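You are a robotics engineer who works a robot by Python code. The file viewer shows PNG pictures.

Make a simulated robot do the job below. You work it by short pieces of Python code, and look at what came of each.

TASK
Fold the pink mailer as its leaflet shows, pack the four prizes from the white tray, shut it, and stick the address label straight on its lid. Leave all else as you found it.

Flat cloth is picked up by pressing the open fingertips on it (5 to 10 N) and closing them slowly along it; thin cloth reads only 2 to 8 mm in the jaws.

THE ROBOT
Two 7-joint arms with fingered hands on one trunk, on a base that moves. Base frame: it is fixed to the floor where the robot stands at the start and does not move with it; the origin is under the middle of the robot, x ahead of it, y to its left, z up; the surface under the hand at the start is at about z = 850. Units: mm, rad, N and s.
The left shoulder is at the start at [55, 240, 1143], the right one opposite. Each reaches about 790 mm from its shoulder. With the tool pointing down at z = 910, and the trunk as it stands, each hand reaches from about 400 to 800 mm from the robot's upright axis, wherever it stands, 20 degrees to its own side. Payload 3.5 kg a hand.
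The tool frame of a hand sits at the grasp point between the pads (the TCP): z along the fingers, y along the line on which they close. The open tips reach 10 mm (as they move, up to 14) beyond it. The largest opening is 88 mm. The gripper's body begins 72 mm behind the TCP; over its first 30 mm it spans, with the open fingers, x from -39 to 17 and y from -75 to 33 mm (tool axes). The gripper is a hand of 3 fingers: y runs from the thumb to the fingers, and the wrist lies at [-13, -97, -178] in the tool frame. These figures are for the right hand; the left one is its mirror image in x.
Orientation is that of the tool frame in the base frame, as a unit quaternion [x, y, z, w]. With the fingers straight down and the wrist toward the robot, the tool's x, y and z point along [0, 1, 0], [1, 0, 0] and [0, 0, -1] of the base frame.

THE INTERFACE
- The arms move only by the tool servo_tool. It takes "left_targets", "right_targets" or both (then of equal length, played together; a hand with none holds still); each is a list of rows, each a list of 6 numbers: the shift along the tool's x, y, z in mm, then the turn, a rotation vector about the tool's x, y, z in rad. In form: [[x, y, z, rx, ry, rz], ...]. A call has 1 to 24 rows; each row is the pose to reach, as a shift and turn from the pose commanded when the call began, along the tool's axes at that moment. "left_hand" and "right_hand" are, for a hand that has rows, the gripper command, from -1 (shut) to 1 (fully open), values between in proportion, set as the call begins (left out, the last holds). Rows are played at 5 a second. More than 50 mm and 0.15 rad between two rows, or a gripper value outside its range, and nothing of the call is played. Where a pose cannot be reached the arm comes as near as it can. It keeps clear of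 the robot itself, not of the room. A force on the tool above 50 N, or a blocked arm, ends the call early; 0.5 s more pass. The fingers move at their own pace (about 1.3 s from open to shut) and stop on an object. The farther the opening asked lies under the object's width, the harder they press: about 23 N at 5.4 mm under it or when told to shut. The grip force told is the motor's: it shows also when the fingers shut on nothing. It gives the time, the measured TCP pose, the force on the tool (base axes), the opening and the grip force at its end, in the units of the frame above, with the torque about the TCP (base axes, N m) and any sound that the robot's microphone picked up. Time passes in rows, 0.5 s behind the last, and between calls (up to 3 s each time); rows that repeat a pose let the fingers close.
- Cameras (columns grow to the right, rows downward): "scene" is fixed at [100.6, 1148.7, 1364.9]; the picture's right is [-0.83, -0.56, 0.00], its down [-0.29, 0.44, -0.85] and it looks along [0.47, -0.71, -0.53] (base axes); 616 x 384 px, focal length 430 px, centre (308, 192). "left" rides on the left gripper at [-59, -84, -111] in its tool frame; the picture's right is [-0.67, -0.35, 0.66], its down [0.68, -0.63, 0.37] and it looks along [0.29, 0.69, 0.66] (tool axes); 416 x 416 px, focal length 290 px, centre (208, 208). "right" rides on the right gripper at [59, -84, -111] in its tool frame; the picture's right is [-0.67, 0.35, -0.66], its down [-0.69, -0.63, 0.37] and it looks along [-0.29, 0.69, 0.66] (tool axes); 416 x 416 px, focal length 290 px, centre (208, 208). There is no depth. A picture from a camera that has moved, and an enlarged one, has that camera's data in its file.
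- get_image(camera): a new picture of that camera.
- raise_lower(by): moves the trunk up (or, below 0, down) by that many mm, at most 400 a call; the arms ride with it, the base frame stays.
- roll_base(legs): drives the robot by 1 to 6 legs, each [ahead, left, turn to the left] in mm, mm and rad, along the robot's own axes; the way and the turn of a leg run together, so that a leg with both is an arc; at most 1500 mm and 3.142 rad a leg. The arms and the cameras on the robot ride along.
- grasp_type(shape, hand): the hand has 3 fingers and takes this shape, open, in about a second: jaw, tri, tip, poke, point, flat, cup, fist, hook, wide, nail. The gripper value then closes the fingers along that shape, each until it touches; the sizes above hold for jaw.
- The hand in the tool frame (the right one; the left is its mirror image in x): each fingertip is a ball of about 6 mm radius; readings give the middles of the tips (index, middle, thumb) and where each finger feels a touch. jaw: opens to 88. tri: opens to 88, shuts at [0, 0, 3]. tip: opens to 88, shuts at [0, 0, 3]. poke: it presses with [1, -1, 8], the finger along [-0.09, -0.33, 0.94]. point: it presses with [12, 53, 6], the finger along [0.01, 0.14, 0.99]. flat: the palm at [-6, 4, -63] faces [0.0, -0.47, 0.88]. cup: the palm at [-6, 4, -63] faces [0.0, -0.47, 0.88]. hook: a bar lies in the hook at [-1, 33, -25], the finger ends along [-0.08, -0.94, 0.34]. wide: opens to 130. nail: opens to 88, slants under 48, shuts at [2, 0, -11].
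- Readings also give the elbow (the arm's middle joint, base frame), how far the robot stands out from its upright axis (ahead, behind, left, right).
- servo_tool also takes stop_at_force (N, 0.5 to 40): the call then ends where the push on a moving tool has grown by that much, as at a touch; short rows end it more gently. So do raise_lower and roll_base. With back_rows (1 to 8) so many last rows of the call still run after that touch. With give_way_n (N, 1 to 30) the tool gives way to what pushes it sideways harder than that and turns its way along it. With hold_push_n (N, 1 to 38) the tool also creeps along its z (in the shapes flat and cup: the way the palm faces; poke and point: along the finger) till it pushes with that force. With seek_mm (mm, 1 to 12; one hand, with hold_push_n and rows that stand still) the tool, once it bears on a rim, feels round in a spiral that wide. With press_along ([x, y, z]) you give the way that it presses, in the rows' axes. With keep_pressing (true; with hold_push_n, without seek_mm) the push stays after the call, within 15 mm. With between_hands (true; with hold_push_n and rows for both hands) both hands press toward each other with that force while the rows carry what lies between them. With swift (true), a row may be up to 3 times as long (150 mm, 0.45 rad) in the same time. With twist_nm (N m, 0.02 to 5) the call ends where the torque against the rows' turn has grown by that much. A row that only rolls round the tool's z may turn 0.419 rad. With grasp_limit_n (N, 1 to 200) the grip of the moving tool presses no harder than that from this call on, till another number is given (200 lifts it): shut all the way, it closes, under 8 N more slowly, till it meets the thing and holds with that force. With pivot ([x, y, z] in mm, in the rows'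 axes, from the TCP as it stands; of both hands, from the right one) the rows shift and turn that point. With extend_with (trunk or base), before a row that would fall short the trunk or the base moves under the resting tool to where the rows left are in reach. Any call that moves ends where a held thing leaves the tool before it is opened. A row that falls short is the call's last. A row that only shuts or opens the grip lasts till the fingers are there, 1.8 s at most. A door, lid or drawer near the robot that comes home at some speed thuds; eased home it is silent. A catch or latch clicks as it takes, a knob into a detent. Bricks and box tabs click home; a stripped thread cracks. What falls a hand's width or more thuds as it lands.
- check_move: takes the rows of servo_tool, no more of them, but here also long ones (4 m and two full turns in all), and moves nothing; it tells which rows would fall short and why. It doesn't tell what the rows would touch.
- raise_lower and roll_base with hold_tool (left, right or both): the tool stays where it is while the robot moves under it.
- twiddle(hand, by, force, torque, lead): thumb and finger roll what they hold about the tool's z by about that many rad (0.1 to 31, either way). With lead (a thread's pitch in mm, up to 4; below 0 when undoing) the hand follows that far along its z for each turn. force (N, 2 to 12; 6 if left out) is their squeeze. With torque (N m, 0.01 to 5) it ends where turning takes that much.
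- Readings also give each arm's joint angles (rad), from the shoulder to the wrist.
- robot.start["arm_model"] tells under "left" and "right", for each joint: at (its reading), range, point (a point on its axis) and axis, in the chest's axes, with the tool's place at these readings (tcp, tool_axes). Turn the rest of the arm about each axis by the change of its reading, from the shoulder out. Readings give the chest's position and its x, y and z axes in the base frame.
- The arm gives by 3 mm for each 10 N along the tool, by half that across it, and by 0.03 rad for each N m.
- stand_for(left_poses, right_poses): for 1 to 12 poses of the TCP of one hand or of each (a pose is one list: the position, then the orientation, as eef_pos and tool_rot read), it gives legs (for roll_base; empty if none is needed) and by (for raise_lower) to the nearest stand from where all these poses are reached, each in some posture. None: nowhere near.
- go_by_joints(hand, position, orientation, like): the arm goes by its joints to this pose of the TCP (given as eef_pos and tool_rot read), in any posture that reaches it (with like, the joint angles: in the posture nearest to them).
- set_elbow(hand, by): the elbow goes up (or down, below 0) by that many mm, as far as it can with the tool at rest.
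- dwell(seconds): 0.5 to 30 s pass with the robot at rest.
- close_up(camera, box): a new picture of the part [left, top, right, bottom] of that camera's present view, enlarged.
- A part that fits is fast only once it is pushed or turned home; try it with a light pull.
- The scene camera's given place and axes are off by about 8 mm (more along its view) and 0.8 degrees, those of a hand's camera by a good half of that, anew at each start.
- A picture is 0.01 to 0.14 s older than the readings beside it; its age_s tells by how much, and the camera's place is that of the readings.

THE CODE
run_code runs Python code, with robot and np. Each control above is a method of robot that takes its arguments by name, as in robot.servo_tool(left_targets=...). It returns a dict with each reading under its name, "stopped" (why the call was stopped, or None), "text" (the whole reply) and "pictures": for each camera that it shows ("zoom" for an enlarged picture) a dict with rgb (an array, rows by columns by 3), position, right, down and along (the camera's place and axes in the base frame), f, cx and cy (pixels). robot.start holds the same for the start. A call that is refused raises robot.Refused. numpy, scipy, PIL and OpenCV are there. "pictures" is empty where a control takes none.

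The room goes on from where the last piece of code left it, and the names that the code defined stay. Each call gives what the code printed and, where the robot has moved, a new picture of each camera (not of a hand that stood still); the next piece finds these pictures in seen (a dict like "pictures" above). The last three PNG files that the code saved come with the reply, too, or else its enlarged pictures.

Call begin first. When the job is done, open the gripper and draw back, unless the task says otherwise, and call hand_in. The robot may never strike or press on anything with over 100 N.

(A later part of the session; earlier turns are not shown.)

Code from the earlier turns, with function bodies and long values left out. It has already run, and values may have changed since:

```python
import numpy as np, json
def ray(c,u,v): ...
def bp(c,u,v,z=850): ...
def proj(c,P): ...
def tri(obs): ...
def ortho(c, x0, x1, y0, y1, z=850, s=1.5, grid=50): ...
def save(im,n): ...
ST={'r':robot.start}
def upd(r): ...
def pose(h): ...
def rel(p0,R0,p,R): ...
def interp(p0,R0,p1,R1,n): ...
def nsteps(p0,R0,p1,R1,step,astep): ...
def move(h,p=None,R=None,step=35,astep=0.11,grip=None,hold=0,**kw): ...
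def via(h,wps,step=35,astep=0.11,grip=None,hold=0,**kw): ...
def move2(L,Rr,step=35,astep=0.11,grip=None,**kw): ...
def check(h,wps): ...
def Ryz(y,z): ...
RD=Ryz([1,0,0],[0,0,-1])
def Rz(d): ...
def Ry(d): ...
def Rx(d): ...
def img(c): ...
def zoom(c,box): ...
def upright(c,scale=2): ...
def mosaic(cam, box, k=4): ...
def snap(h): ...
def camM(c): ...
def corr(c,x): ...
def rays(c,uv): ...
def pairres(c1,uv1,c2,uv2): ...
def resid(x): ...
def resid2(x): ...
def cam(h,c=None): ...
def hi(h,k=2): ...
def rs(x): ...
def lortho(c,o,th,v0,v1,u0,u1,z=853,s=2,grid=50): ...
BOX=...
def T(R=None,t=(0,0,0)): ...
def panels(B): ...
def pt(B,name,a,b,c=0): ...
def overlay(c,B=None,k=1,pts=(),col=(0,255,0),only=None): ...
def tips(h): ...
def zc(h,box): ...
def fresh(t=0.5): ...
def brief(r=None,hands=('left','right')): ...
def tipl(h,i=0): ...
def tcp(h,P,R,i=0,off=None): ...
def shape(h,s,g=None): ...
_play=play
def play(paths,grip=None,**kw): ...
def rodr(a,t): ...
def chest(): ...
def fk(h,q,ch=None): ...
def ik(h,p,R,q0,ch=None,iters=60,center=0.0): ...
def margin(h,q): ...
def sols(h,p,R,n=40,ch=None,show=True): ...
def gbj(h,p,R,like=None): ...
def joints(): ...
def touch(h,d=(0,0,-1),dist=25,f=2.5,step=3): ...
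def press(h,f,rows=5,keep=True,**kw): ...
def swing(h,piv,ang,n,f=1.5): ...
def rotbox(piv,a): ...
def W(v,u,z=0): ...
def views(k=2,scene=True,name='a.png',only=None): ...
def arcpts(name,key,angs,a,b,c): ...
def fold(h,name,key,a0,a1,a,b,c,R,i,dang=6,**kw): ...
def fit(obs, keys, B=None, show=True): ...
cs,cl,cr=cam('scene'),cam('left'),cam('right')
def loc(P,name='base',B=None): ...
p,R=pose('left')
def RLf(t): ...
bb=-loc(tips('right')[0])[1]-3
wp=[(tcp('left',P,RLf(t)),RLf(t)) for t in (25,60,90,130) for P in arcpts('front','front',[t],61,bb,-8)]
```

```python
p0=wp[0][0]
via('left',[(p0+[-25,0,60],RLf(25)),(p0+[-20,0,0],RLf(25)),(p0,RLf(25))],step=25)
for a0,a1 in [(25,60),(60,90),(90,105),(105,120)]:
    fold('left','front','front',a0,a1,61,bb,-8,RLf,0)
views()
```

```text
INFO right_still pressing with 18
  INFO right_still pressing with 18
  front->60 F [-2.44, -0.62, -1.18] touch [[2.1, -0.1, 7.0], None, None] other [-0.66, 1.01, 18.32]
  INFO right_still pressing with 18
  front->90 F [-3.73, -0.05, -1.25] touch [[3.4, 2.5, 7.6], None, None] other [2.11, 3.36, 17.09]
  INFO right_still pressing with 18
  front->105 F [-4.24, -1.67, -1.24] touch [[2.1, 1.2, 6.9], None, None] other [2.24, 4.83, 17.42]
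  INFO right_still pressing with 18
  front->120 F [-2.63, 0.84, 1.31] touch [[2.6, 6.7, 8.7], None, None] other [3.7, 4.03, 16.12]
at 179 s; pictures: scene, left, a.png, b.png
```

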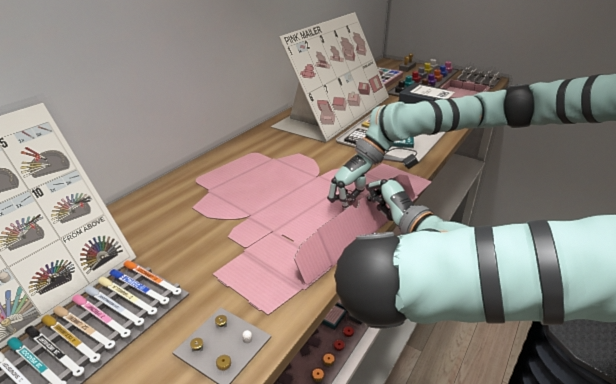

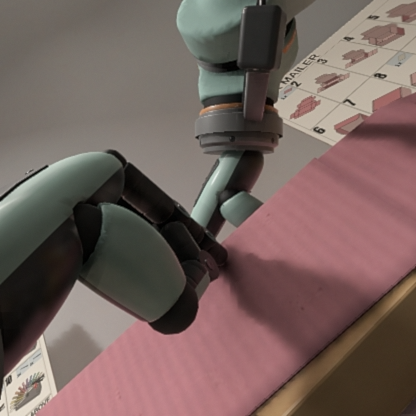

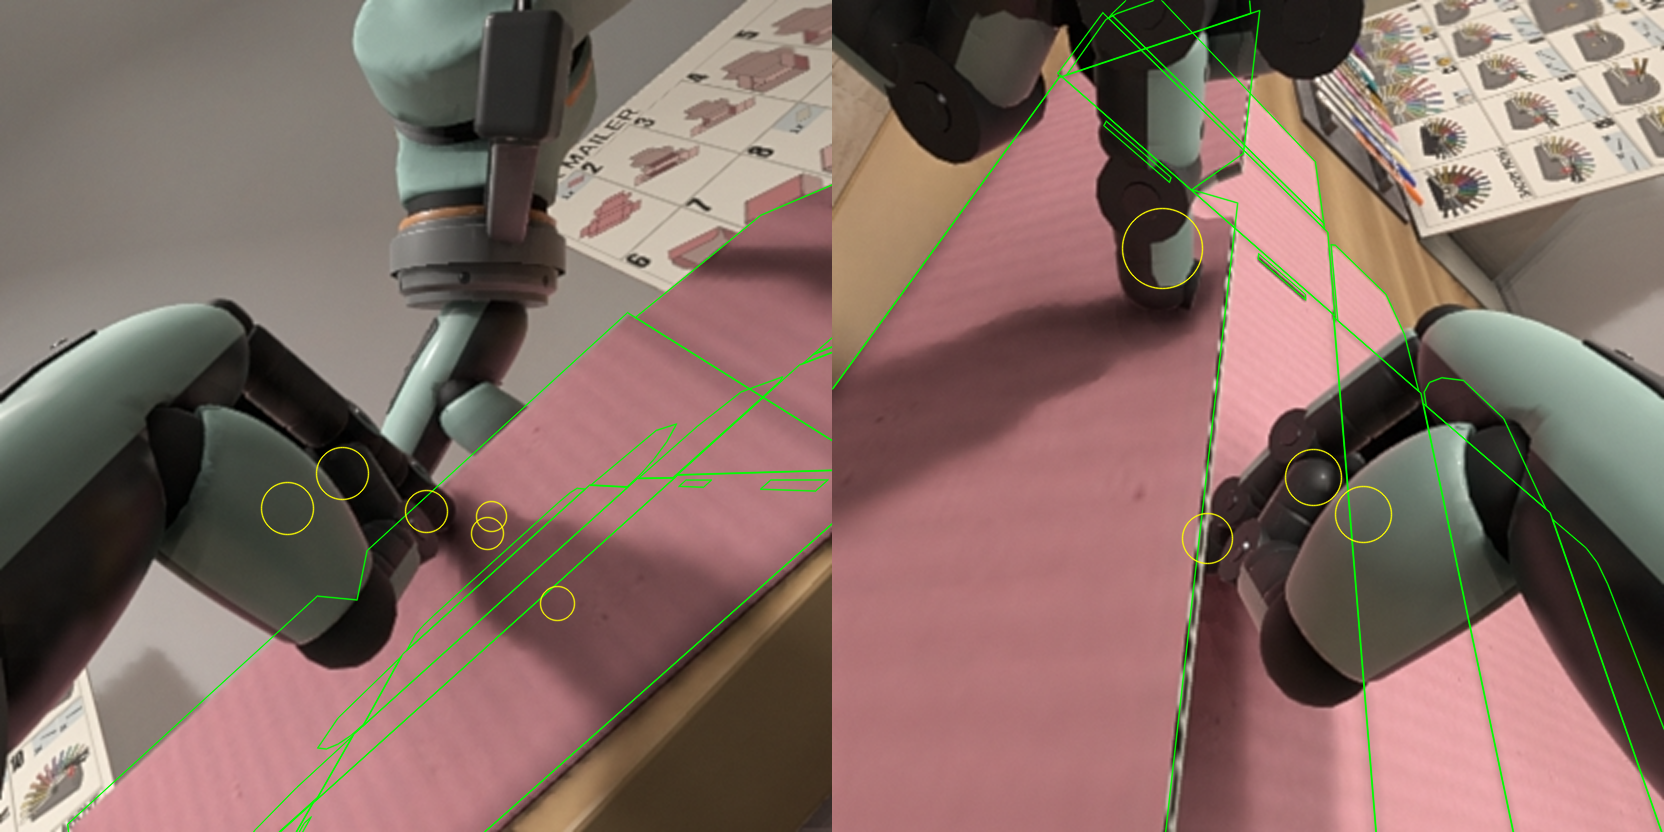

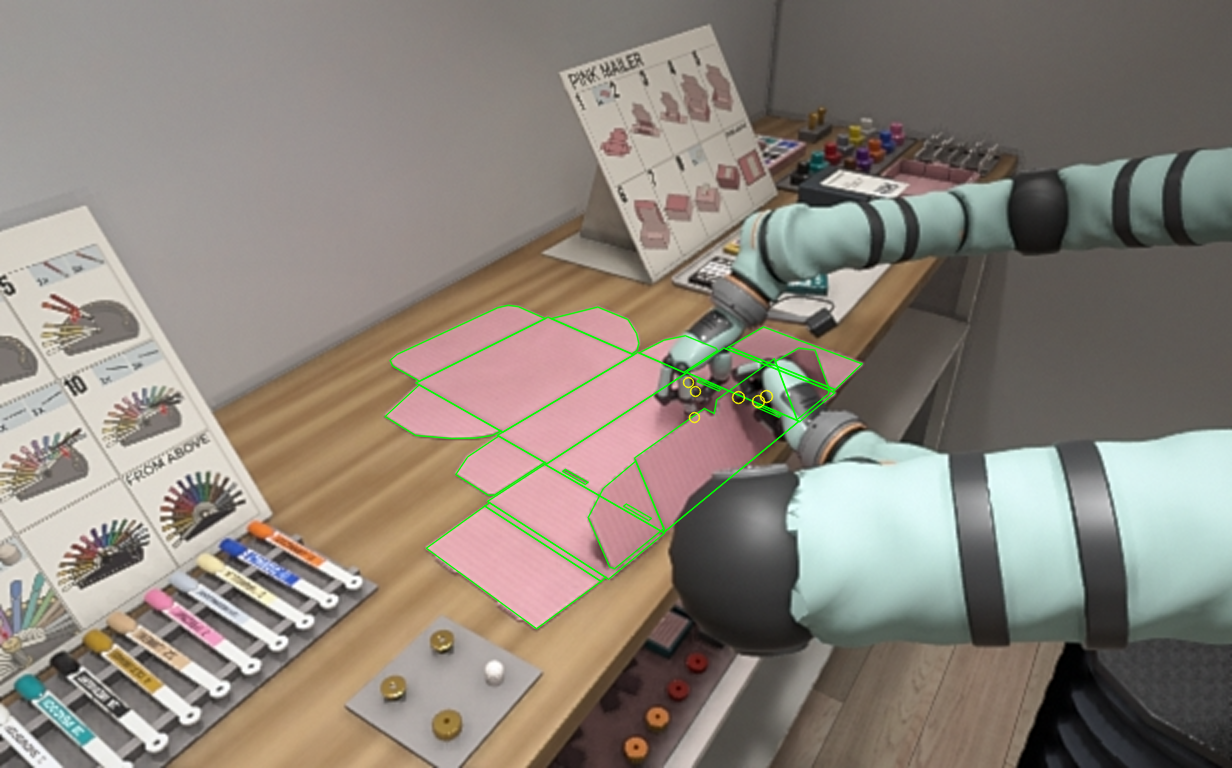

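```python
fold('left','front','front',120,65,61,bb,-8,RLf,0); fresh(2)
BOX['front']=88
views()
```

```text
INFO right_still pressing with 18
  front->65 F [-0.06, 0.13, -0.13] touch None other [-1.64, 3.03, 16.99]
at 186 s; pictures: scene, left, a.png, b.png
```

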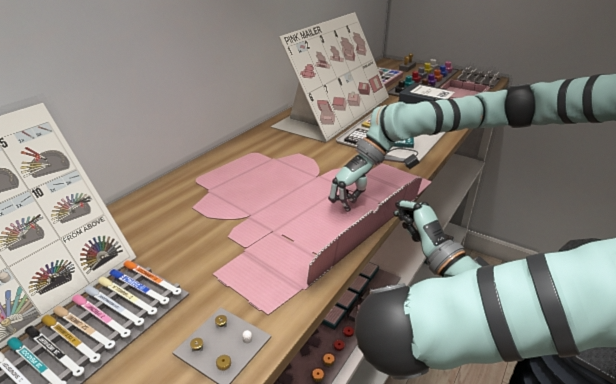

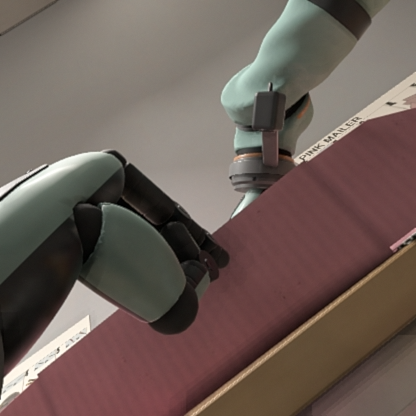

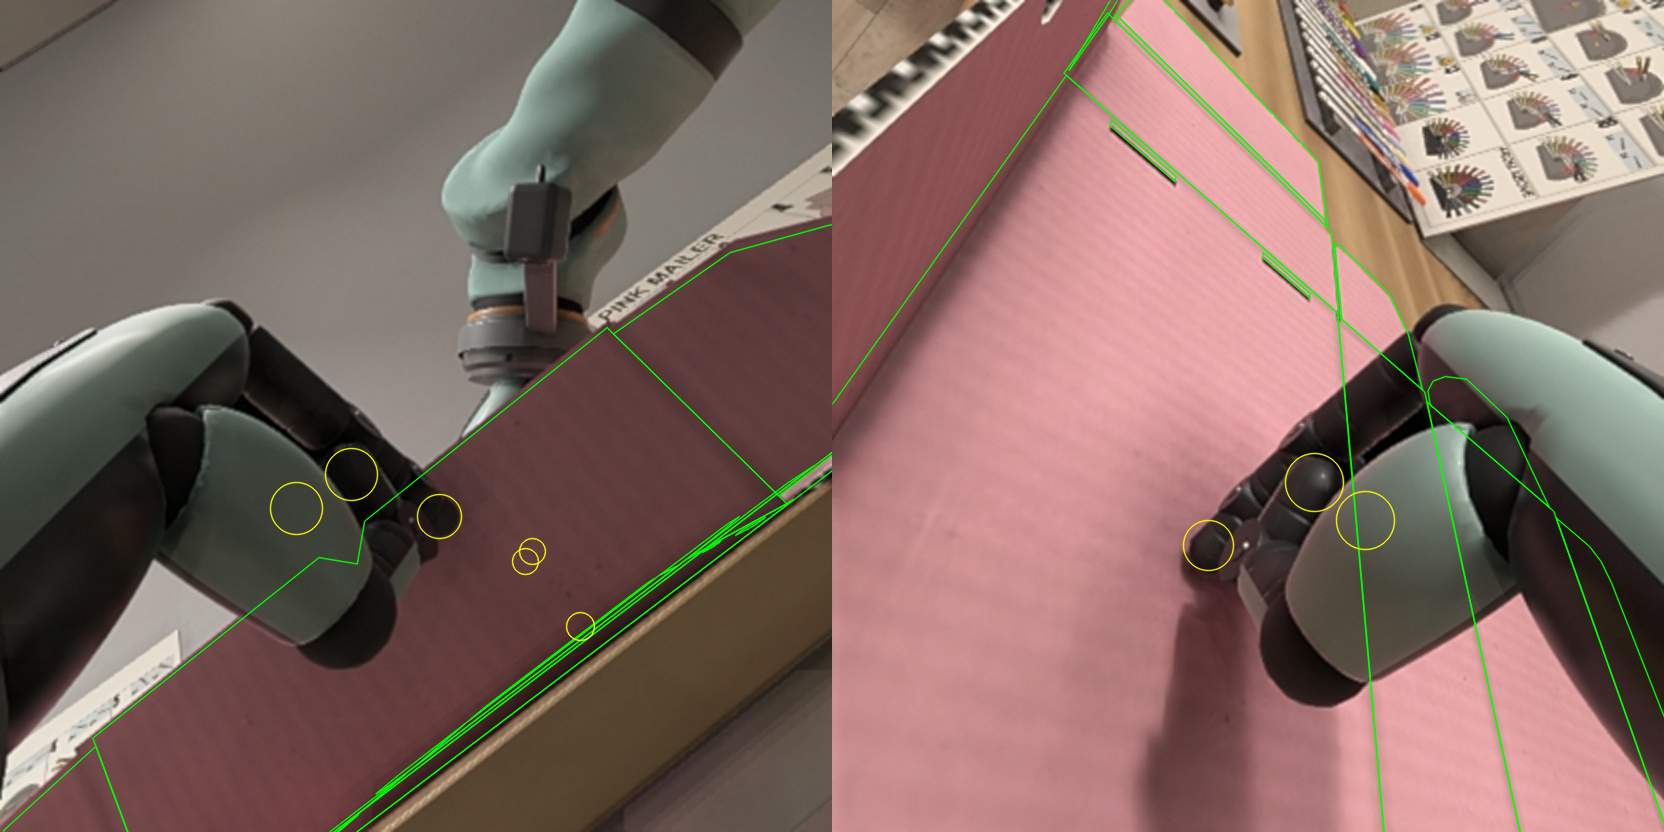

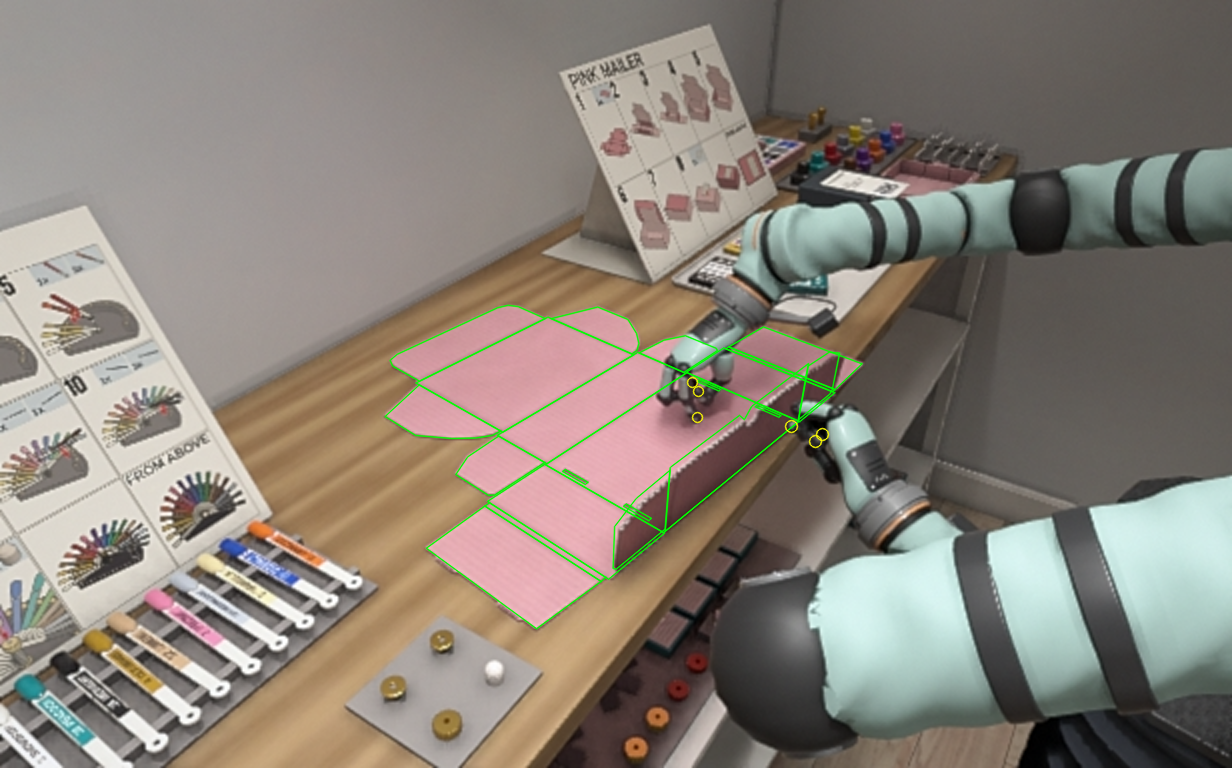

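```python
fold('left','front','front',65,125,61,bb,-8,RLf,0)
fold('left','front','front',125,65,61,bb,-8,RLf,0)
p,R=pose('left'); via('left',[(p+[-20,30,60],R),([300,760,1000],Rz(-20)*Ry(-15)*RD)]); fresh(); joints()
BOX['front']=90
z=zc('scene',[270,190,390,310]); save(overlay(z,k=2),'c.png')
views(scene=False)
```

```text
INFO right_still pressing with 18
  front->125 F [-3.14, 1.44, 1.02] touch [[3.6, -0.6, 8.4], None, None] other [0.29, 2.17, 18.89]
  INFO right_still pressing with 18
  front->65 F [-0.44, 0.09, -0.24] touch None other [0.53, 2.75, 18.11]
  INFO left hand out of reach, approached as far as the arm can row 6 (row 6: joint 4 at its end (1 is at the shoulder); short by 21.0 mm and 0.087 rad)
  INFO right_still pressing with 18
left [1.531, 1.1, -1.99, 2.515, -0.051, -1.784, 2.621] elbow [169.1, 942.1, 1166.9]
right [1.159, 0.625, -1.002, 1.356, 1.67, -0.93, -0.115] elbow [193.8, 176.8, 1040.3]
at 194 s; pictures: scene, left, c.png, a.png
```

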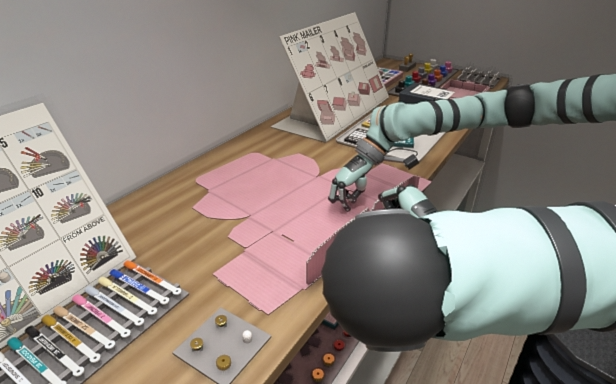

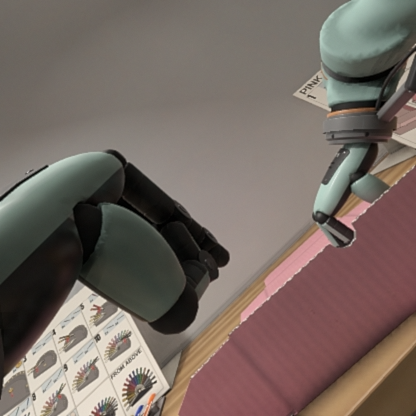

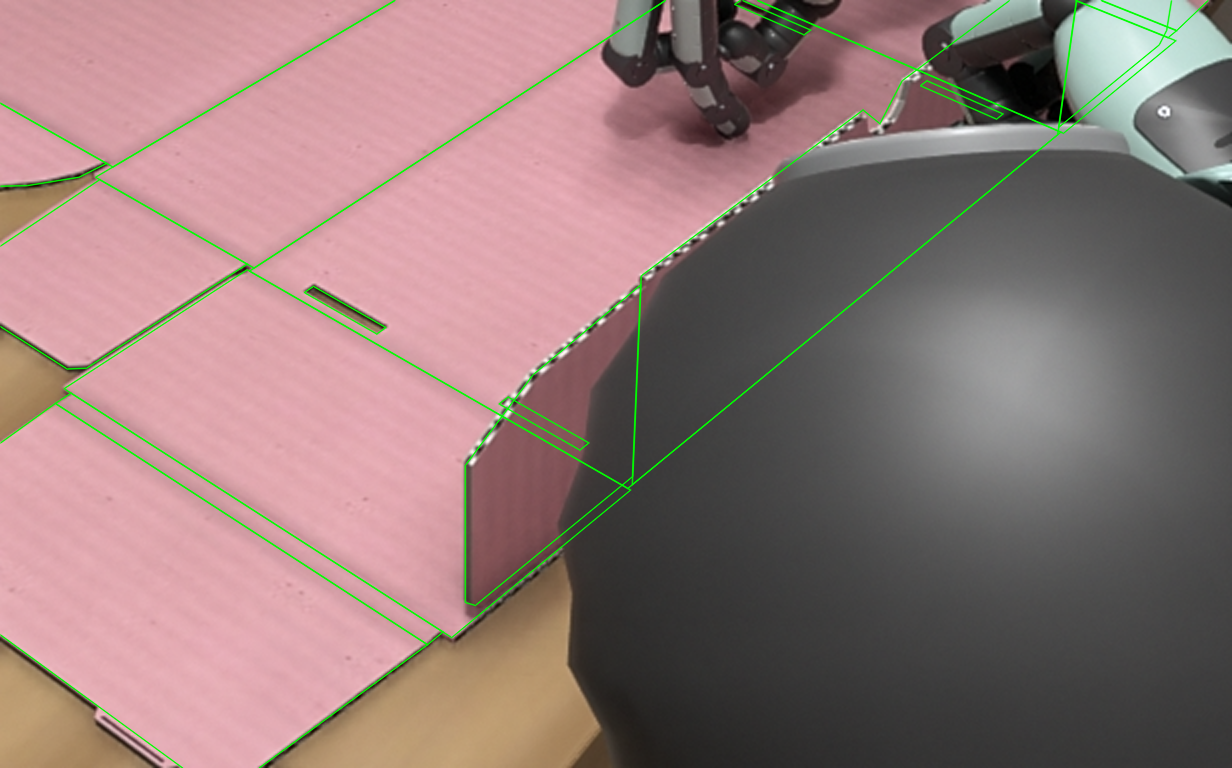

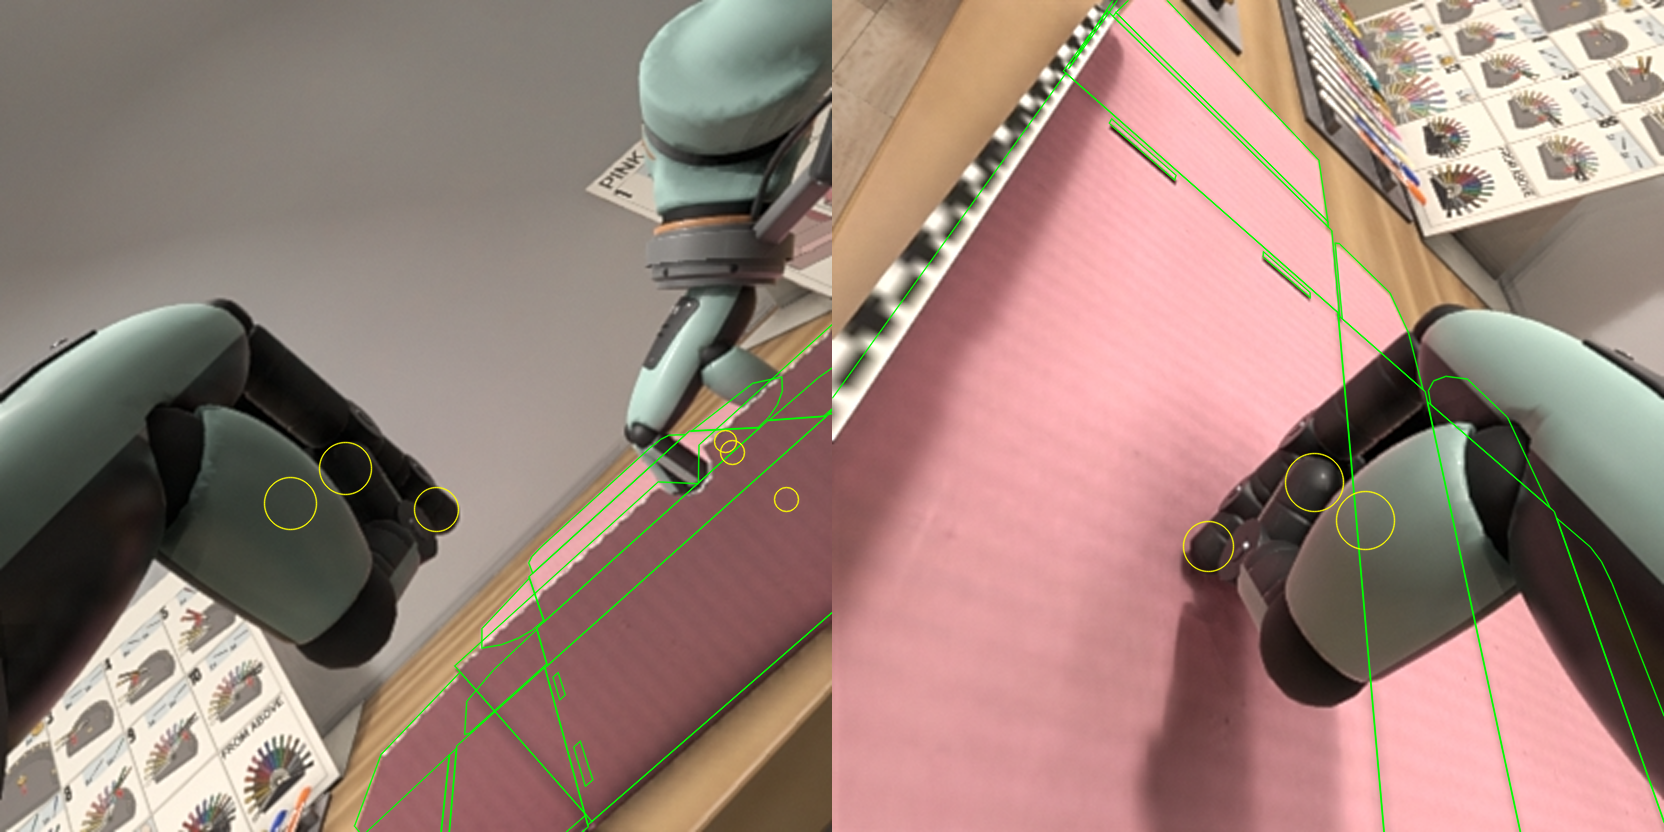

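```python
BOX['front']=89
p,R=pose('right'); move('right',p+[0,0,130])
fresh(); p,R=pose('left'); via('left',[(p+[40,0,70],R),([400,720,1020],Rz(-10)*RD)]); fresh(); brief(); joints()
def P7(p,R): return [float(x) for x in list(p)+list(R.as_quat())]
RB=Rz(BOX['th'])*RD
Lp=[P7(W(345,50,5),RB),P7(W(150,50,280),RB),P7(W(-100,30,170),RB)]
Rp=[P7(W(10,-30,8),Rz(40)*RD),P7(W(0,-245,10),RB)]
r=robot.stand_for(left_poses=Lp,right_poses=Rp); print(r['text'])
r=robot.stand_for(left_poses=Lp[:2],right_poses=Rp[:1]); print(r['text'])
```

```text
t=200.5 stopped=None
 left: p=[398.7, 718.9, 1021.2] y=[0.98, -0.18, -0.0] z=[-0.0, 0.0, -1.0] F=[0.21, -0.25, 0.12] gap=0.0 gf=0.0 touch=None
 right: p=[438.5, 493.7, 979.1] y=[0.42, 0.9, 0.14] z=[0.06, 0.13, -0.99] F=[0.04, -0.18, 0.05] gap=0.1 gf=0.1 touch=None
left [2.246, 1.267, -2.142, 1.997, 1.541, -0.827, 1.356] elbow [117.3, 934.9, 1321.1]
right [1.36, 0.744, -0.967, 1.489, 1.822, -1.117, 0.098] elbow [209.8, 162.5, 1105.5]
legs: [[75.0, 75.0, 0.0], [0.0, 0.0, -0.524]]
by: -100.0
legs: [[150.0, -75.0, 0.0], [0.0, 0.0, -0.262]]
by: -200.0
at 201 s; pictures: scene, right, left
```

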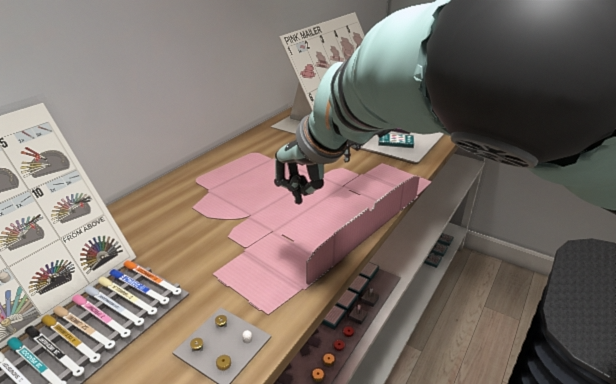

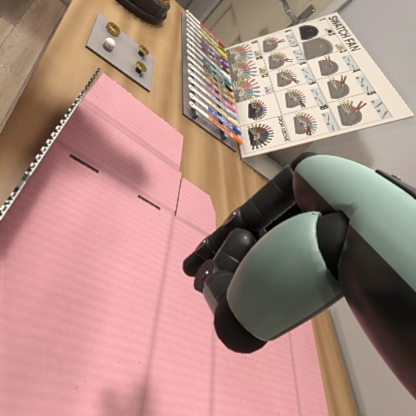

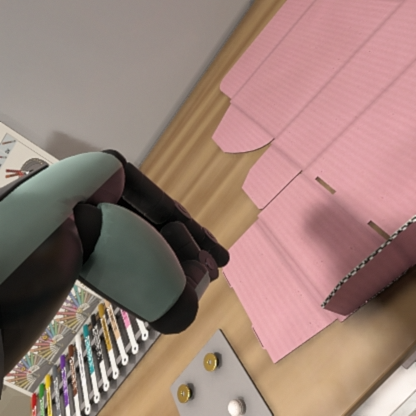

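```python
move2(([380,680,1130],Rz(5)*RD),([370,400,1130],Rz(40)*RD)); fresh()
r=upd(robot.roll_base(legs=[[120,-50,-0.26]])); print(r['stopped'],r['robot x, y, heading'])
r=upd(robot.raise_lower(by=-100)); fresh(); brief(); joints(); print(r['chest position'],r['chest axes'],r['stands out'])
shape('left','nail',0.0)
print(check('left',[(W(345,50,100),RB),(W(345,50,5),RB)]))
print(check('right',[(W(10,-30,100),Rz(30)*RD),(W(10,-30,8),Rz(30)*RD)]))
```

```text
None [-26.2, 449.5, -0.259]
t=207.8 stopped=None
 left: p=[516.7, 479.4, 1030.2] y=[0.99, -0.16, -0.0] z=[-0.0, -0.0, -1.0] F=[-0.09, 0.06, 0.17] gap=0.0 gf=0.1 touch=None
 right: p=[440.8, 207.1, 1032.1] y=[0.9, 0.43, -0.0] z=[-0.0, -0.0, -1.0] F=[0.01, -0.16, 0.02] gap=0.1 gf=0.0 touch=None
left [2.456, 1.346, -1.703, 2.107, 1.981, -1.574, 1.84] elbow [356.8, 793.2, 1218.1]
right [1.845, 1.265, -0.965, 2.004, 2.077, -1.529, 0.988] elbow [183.1, -56.3, 1125.1]
[32.0, 433.9, 1040.9] [[0.9275, -0.2441, -0.2831], [0.2545, 0.9671, 0.0001], [0.2737, -0.0721, 0.9591]] [550.0, 252.0, 496.0, 503.0]
every row is in reach
left fingertips at the last pose, as now bent (base frame): [[808.0, 525.0, 867.0], [778.0, 537.0, 897.0], [751.0, 533.0, 868.0]]
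every row is in reach
right fingertips at the last pose, as now bent (base frame): [[435.0, 496.0, 856.0], [438.0, 487.0, 897.0], [432.0, 498.0, 893.0]]
at 212 s; pictures: scene, right, left
```

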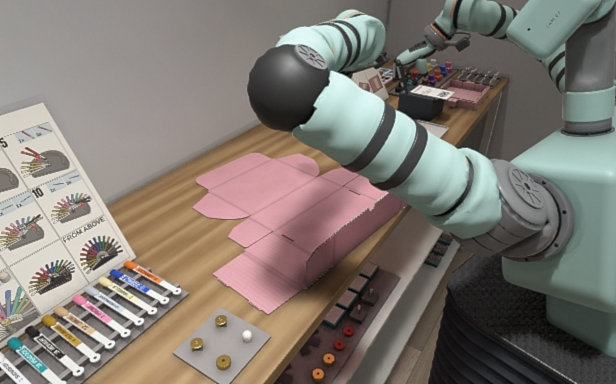

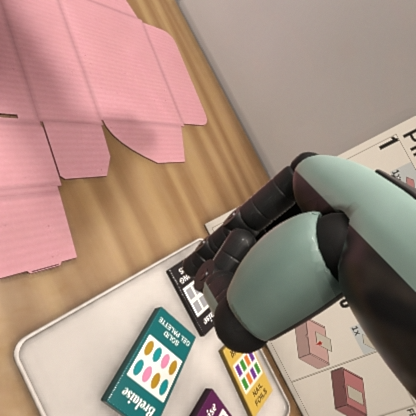

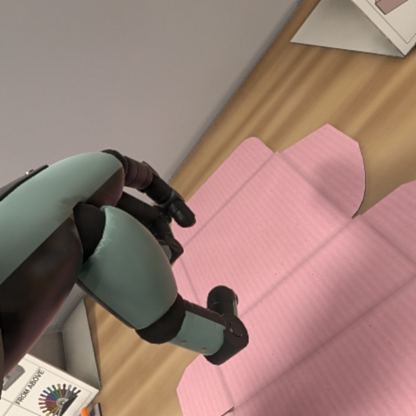

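```python
via('left',[(W(340,50,120),RB),(W(342,50,22),RB)])
RH=Rz(45)*Ry(-8)*RD
H=W(5,-20)
via('right',[(tcp('right',H+[0,-60,150],RH),RH),(tcp('right',H+[0,0,110],RH),RH),(tcp('right',H+[0,0,22],RH),RH)])
touch('right'); press('right',12); fresh(); brief(); joints()
def zat(h,P,half):
    c=cam(h); u,v=proj(c,P); H_,W_=c['rgb'].shape[:2]; hw=half*W_/H_
    x0=int(np.clip(u-hw,0,W_-2*hw)); y0=int(np.clip(v-half,0,H_-2*half))
    return zc(h,[x0,y0,x0+int(2*hw),y0+int(2*half)])
z=zat('scene',pose('left')[0]+[0,0,15],32); save(overlay(z,k=2,pts=tips('left')),'c.png')
views(scene=False)
```

```text
touch right [434.2 507.  858.7] [-0.4, 0.1, 1.6] [[5.1, 3.1, 8.7], None, None]
t=222.7 stopped=None
 left: p=[777.1, 532.1, 873.5] y=[0.99, -0.14, 0.0] z=[0.0, -0.0, -1.0] F=[-0.41, -0.28, -0.05] gap=43.3 gf=0.1 touch=None
 right: p=[435.4, 505.5, 860.4] y=[0.7, 0.7, 0.14] z=[0.1, 0.1, -0.99] F=[-0.06, 3.35, 9.53] gap=0.1 gf=0.0 touch=[[4.5, 3.5, 8.4], None, None]
 right_still pressing with: 12
left [1.862, 0.993, -1.63, 1.054, 1.73, -1.025, 0.99] elbow [440.6, 713.2, 1090.1]
right [1.744, 0.421, -1.264, 1.894, 1.23, -1.265, 1.29] elbow [323.5, 123.1, 1020.5]
at 223 s; pictures: scene, right, left, c.png, a.png
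```

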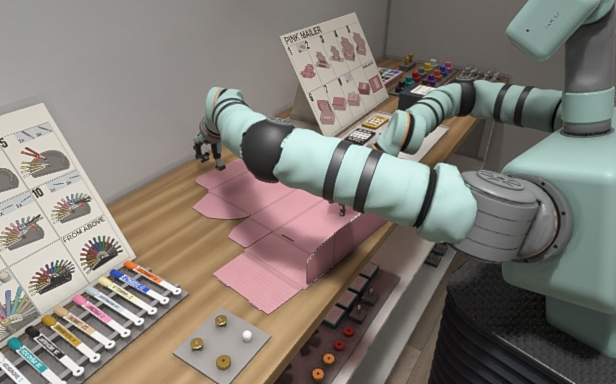

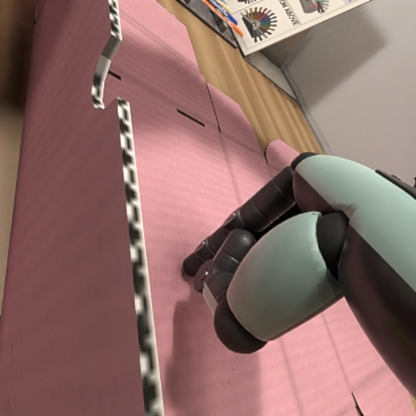

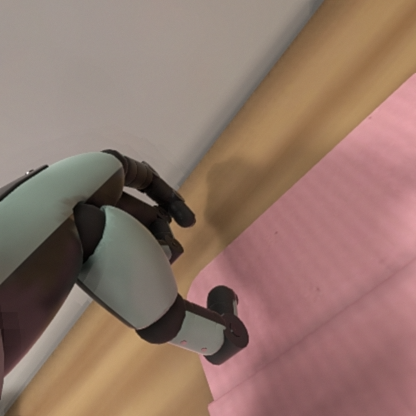

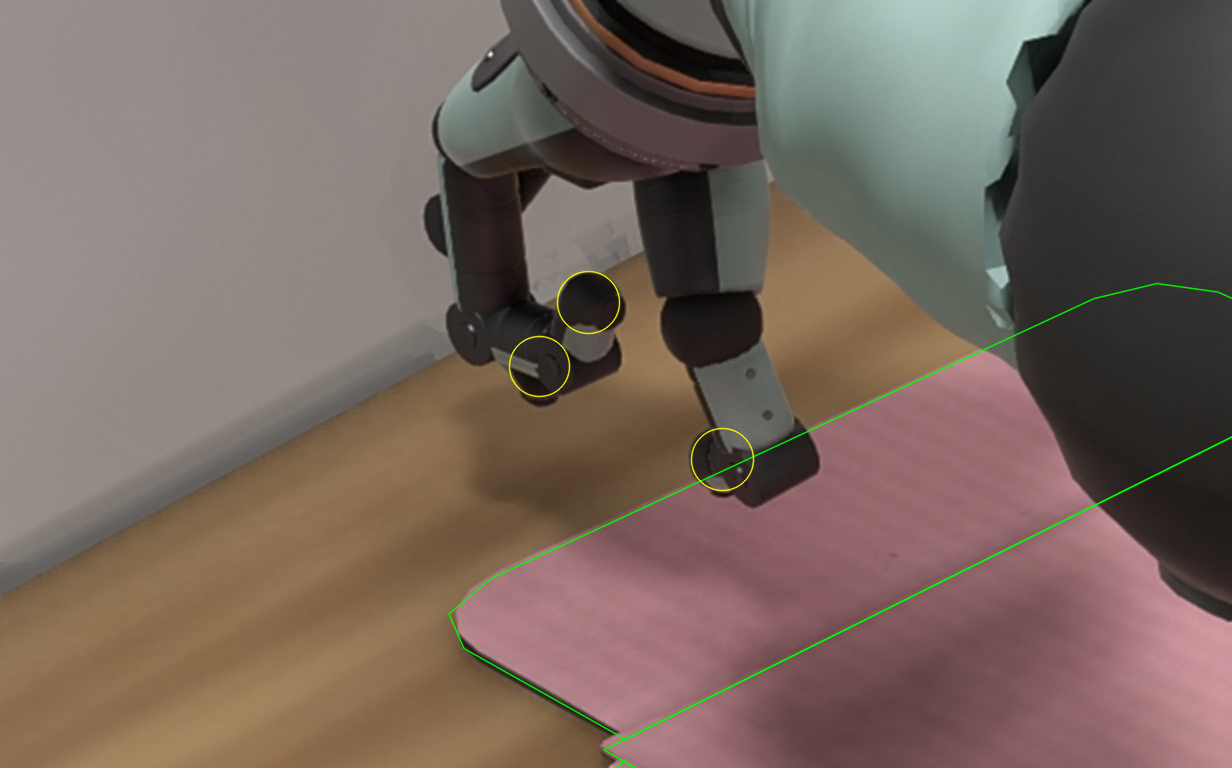

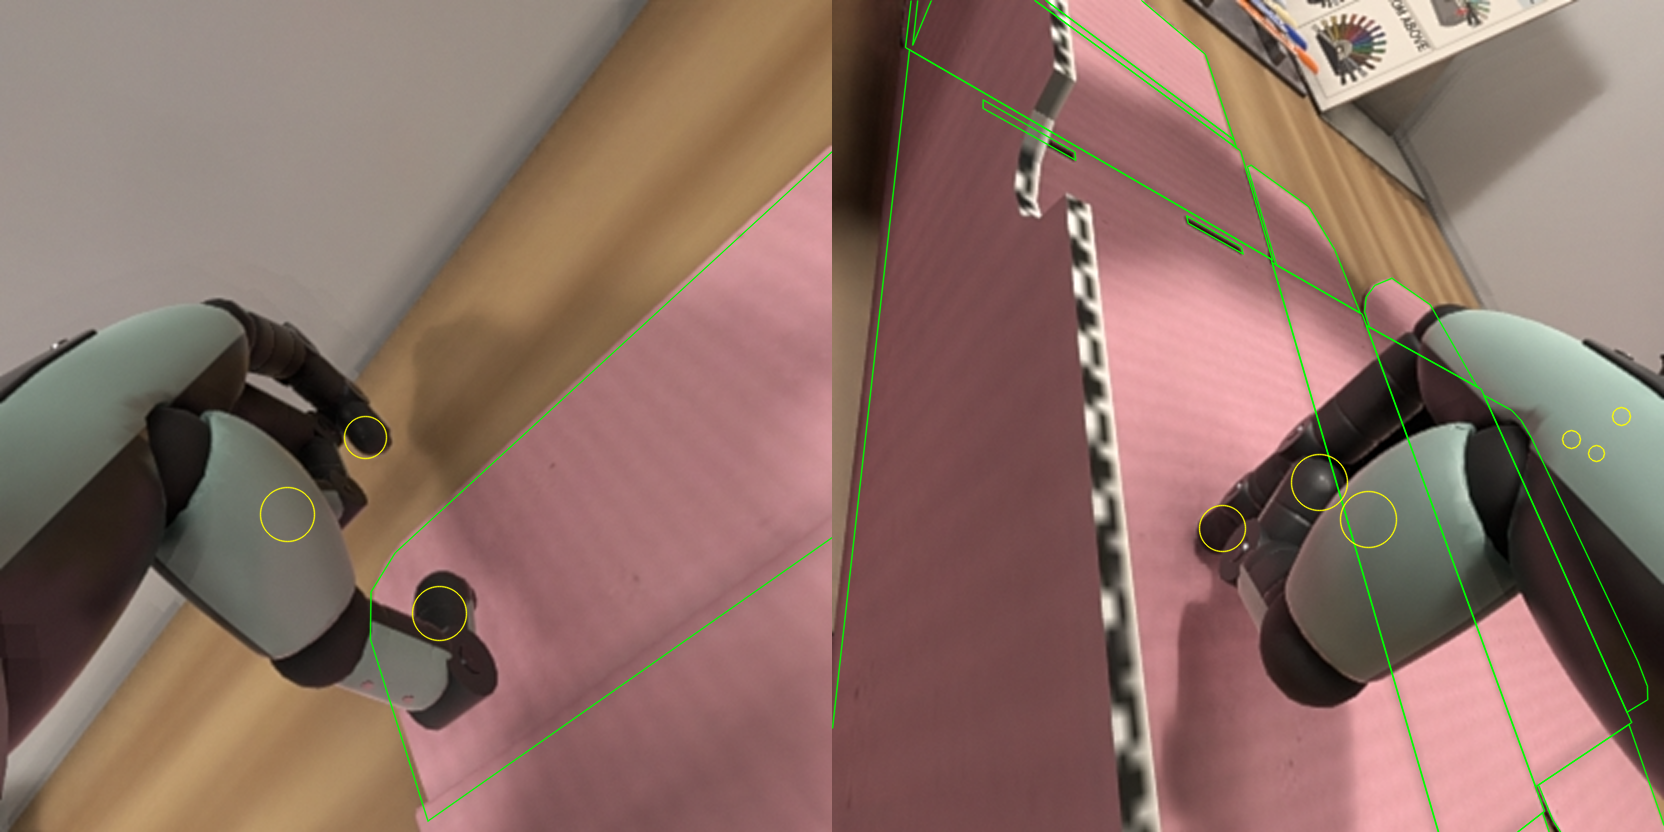

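```python
RN=Rz(BOX['th'])*Ry(4)*RD
move('left',tcp('left',W(373,50,14),RN),RN)
touch('left',dist=18,step=2,f=2); press('left',3,keep=False); fresh(); brief(); print(tips('left'),loc(tips('left')[0]))
z=zat('left',tips('left')[0],40); save(overlay(z,k=2,pts=tips('left')),'c.png')
```

```text
INFO right_still pressing with 12
  touch left [807.9 524.8 857.3] [0.2, 0.2, 1.1] [[-2.9, 24.8, -4.2], None, None]
t=227.2 stopped=None
 left: p=[780.8, 528.8, 848.7] y=[0.99, -0.14, -0.07] z=[-0.07, 0.01, -1.0] F=[0.4, -0.08, 3.42] gap=44.0 gf=0.0 touch=[[-3.8, 26.1, -4.3], None, None]
 right: p=[433.8, 505.3, 860.7] y=[0.7, 0.7, 0.15] z=[0.1, 0.1, -0.99] F=[-1.36, 1.6, 12.26] gap=0.1 gf=0.1 touch=[[4.3, 4.5, 8.6], None, None]
 right_still pressing with: 12
[[808.9 525.3 856.7]
 [780.8 537.1 888.8]
 [752.6 532.8 862. ]] [374.4  51.7   4.7]
at 227 s; pictures: scene, left, c.png
```

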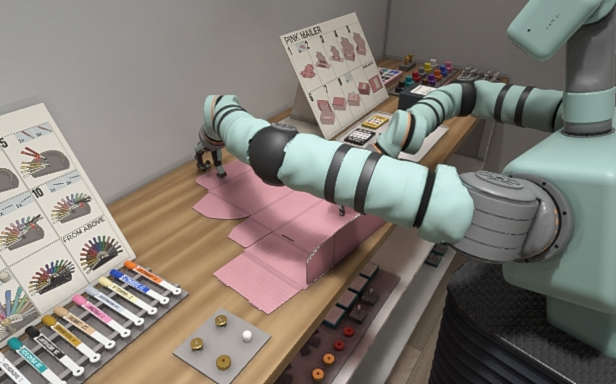

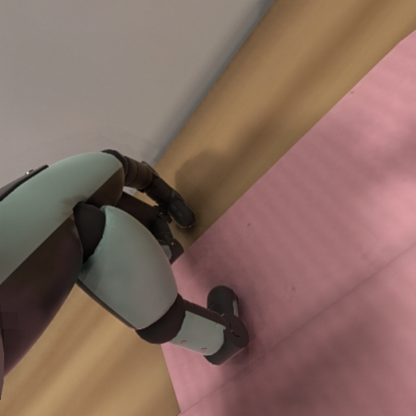

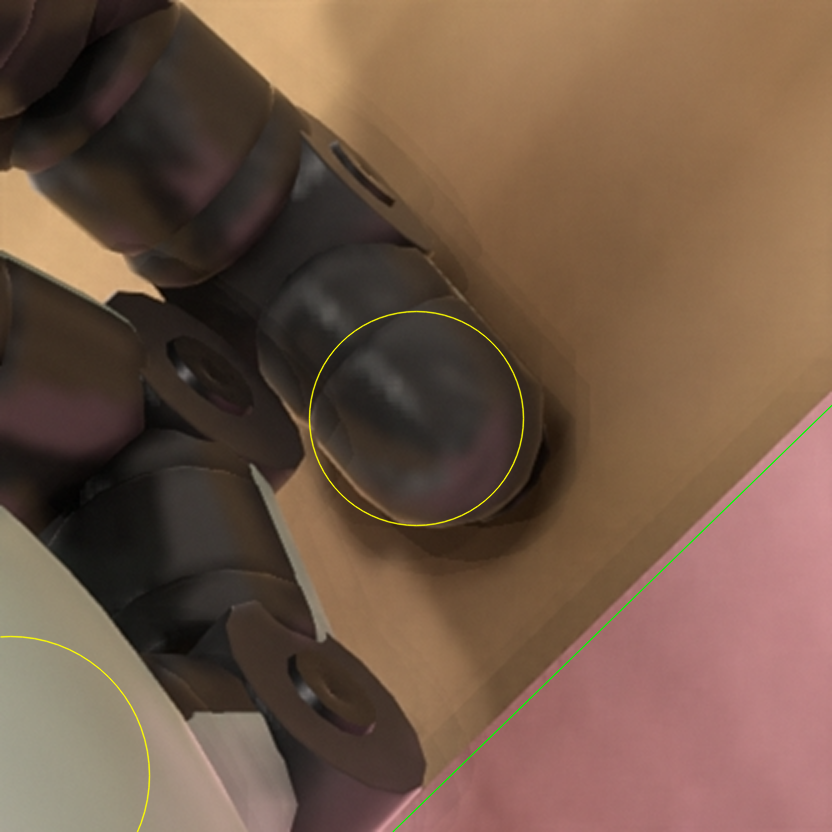

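```python
def slide(h,d,n,f=3):
    fresh(); p,R=pose(h)
    r=_play({h:interp(p,R,p+np.asarray(d,float),R,n)},None,hold_push_n=f,press_along=[float(x) for x in R.inv().apply([0,0,-1])])
    r=fresh(); print('  slide',r['stopped'],'tip',loc(tips(h)[0]),loc(tips(h)[2]),'F',r[h+'_mean force'],r.get(h+'_touch'))
def D(v,u,z=0): return Rz(BOX['th']).apply([v,u,z])
for d in (8,4,4,4):
    slide('left',D(-d,0),4)
z=zat('left',tips('left')[0],40); save(overlay(z,k=2,pts=tips('left')),'c.png')
```

```text
slide None tip [367.9  51.7   6.1] [310.3  51.4   9.8] F [0.99, -0.13, 2.4] [[-2.8, 26.1, -3.8], None, None]
  slide None tip [364.3  50.1   4.7] [305.5  50.2   9.1] F [1.69, -0.26, 3.69] [[-2.8, 25.7, -5.1], None, None]
  slide None tip [360.8  50.3   6.7] [303.   51.   10.8] F [5.91, -1.4, 2.56] [[0.7, 27.3, -5.9], None, None]
  slide None tip [355.5  53.1   7.2] [298.6  51.7  11.5] F [7.49, -0.18, 3.28] [[0.5, 26.2, -5.8], None, None]
at 236 s; pictures: scene, left, c.png
```

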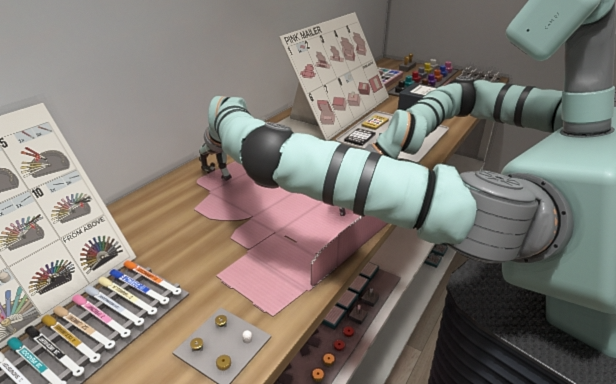

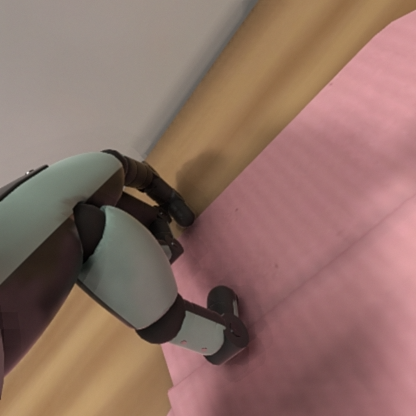

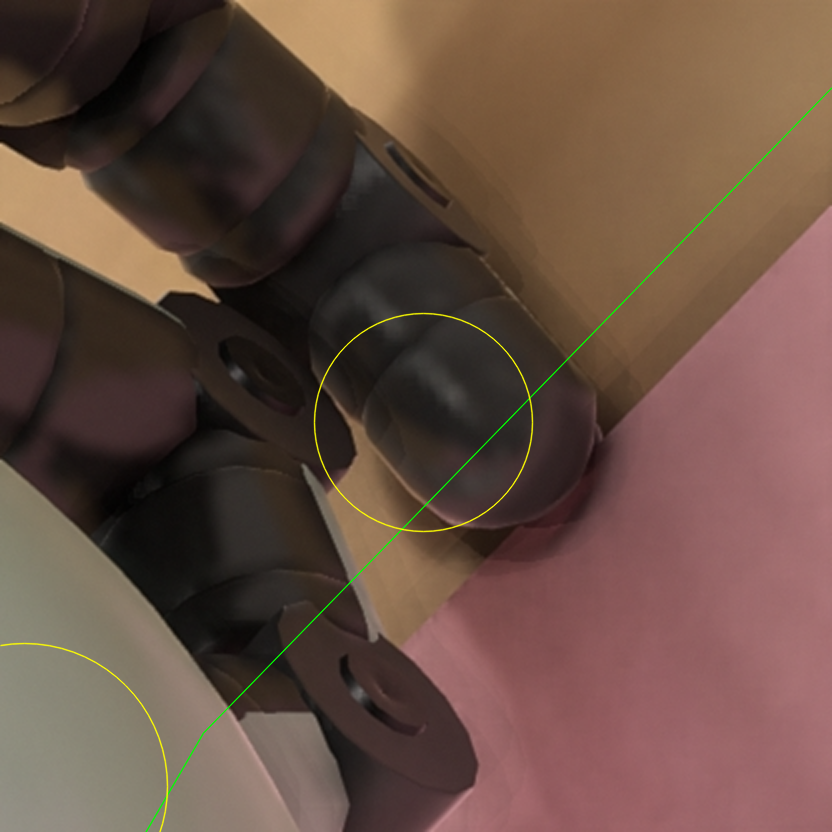

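```python
p,R=pose('left'); move('left',p+[5,0,60])
p,R=pose('right'); move('right',p+[0,0,120])
shape('left','hook'); print(ST['r']['left_fingertips'])
shape('right','jaw',0.0)
move('right',W(-74,-35,130),RB); fresh(); brief(); joints()
views()
```

```text
INFO right_still pressing with 12
[[-6.5, 27.8, -13.9], [8.5, 30.6, -7.7], [-42.0, 41.6, -35.6]]
t=248.4 stopped=None
 left: p=[765.7, 530.1, 903.9] y=[0.99, -0.14, -0.07] z=[-0.07, 0.01, -1.0] F=[0.23, 0.06, -0.04] gap=39.9 gf=0.0 touch=None
 right: p=[351.5, 501.7, 981.4] y=[0.99, -0.14, 0.0] z=[0.0, 0.0, -1.0] F=[0.15, 0.36, -0.02] gap=43.6 gf=0.1 touch=None
left [1.902, 0.993, -1.574, 1.026, 1.852, -1.199, 0.967] elbow [436.6, 709.9, 1101.1]
right [2.566, 0.347, -1.433, 1.895, 2.105, -1.754, 2.548] elbow [262.5, 225.7, 1244.7]
at 248 s; pictures: scene, right, left, a.png, b.png
```

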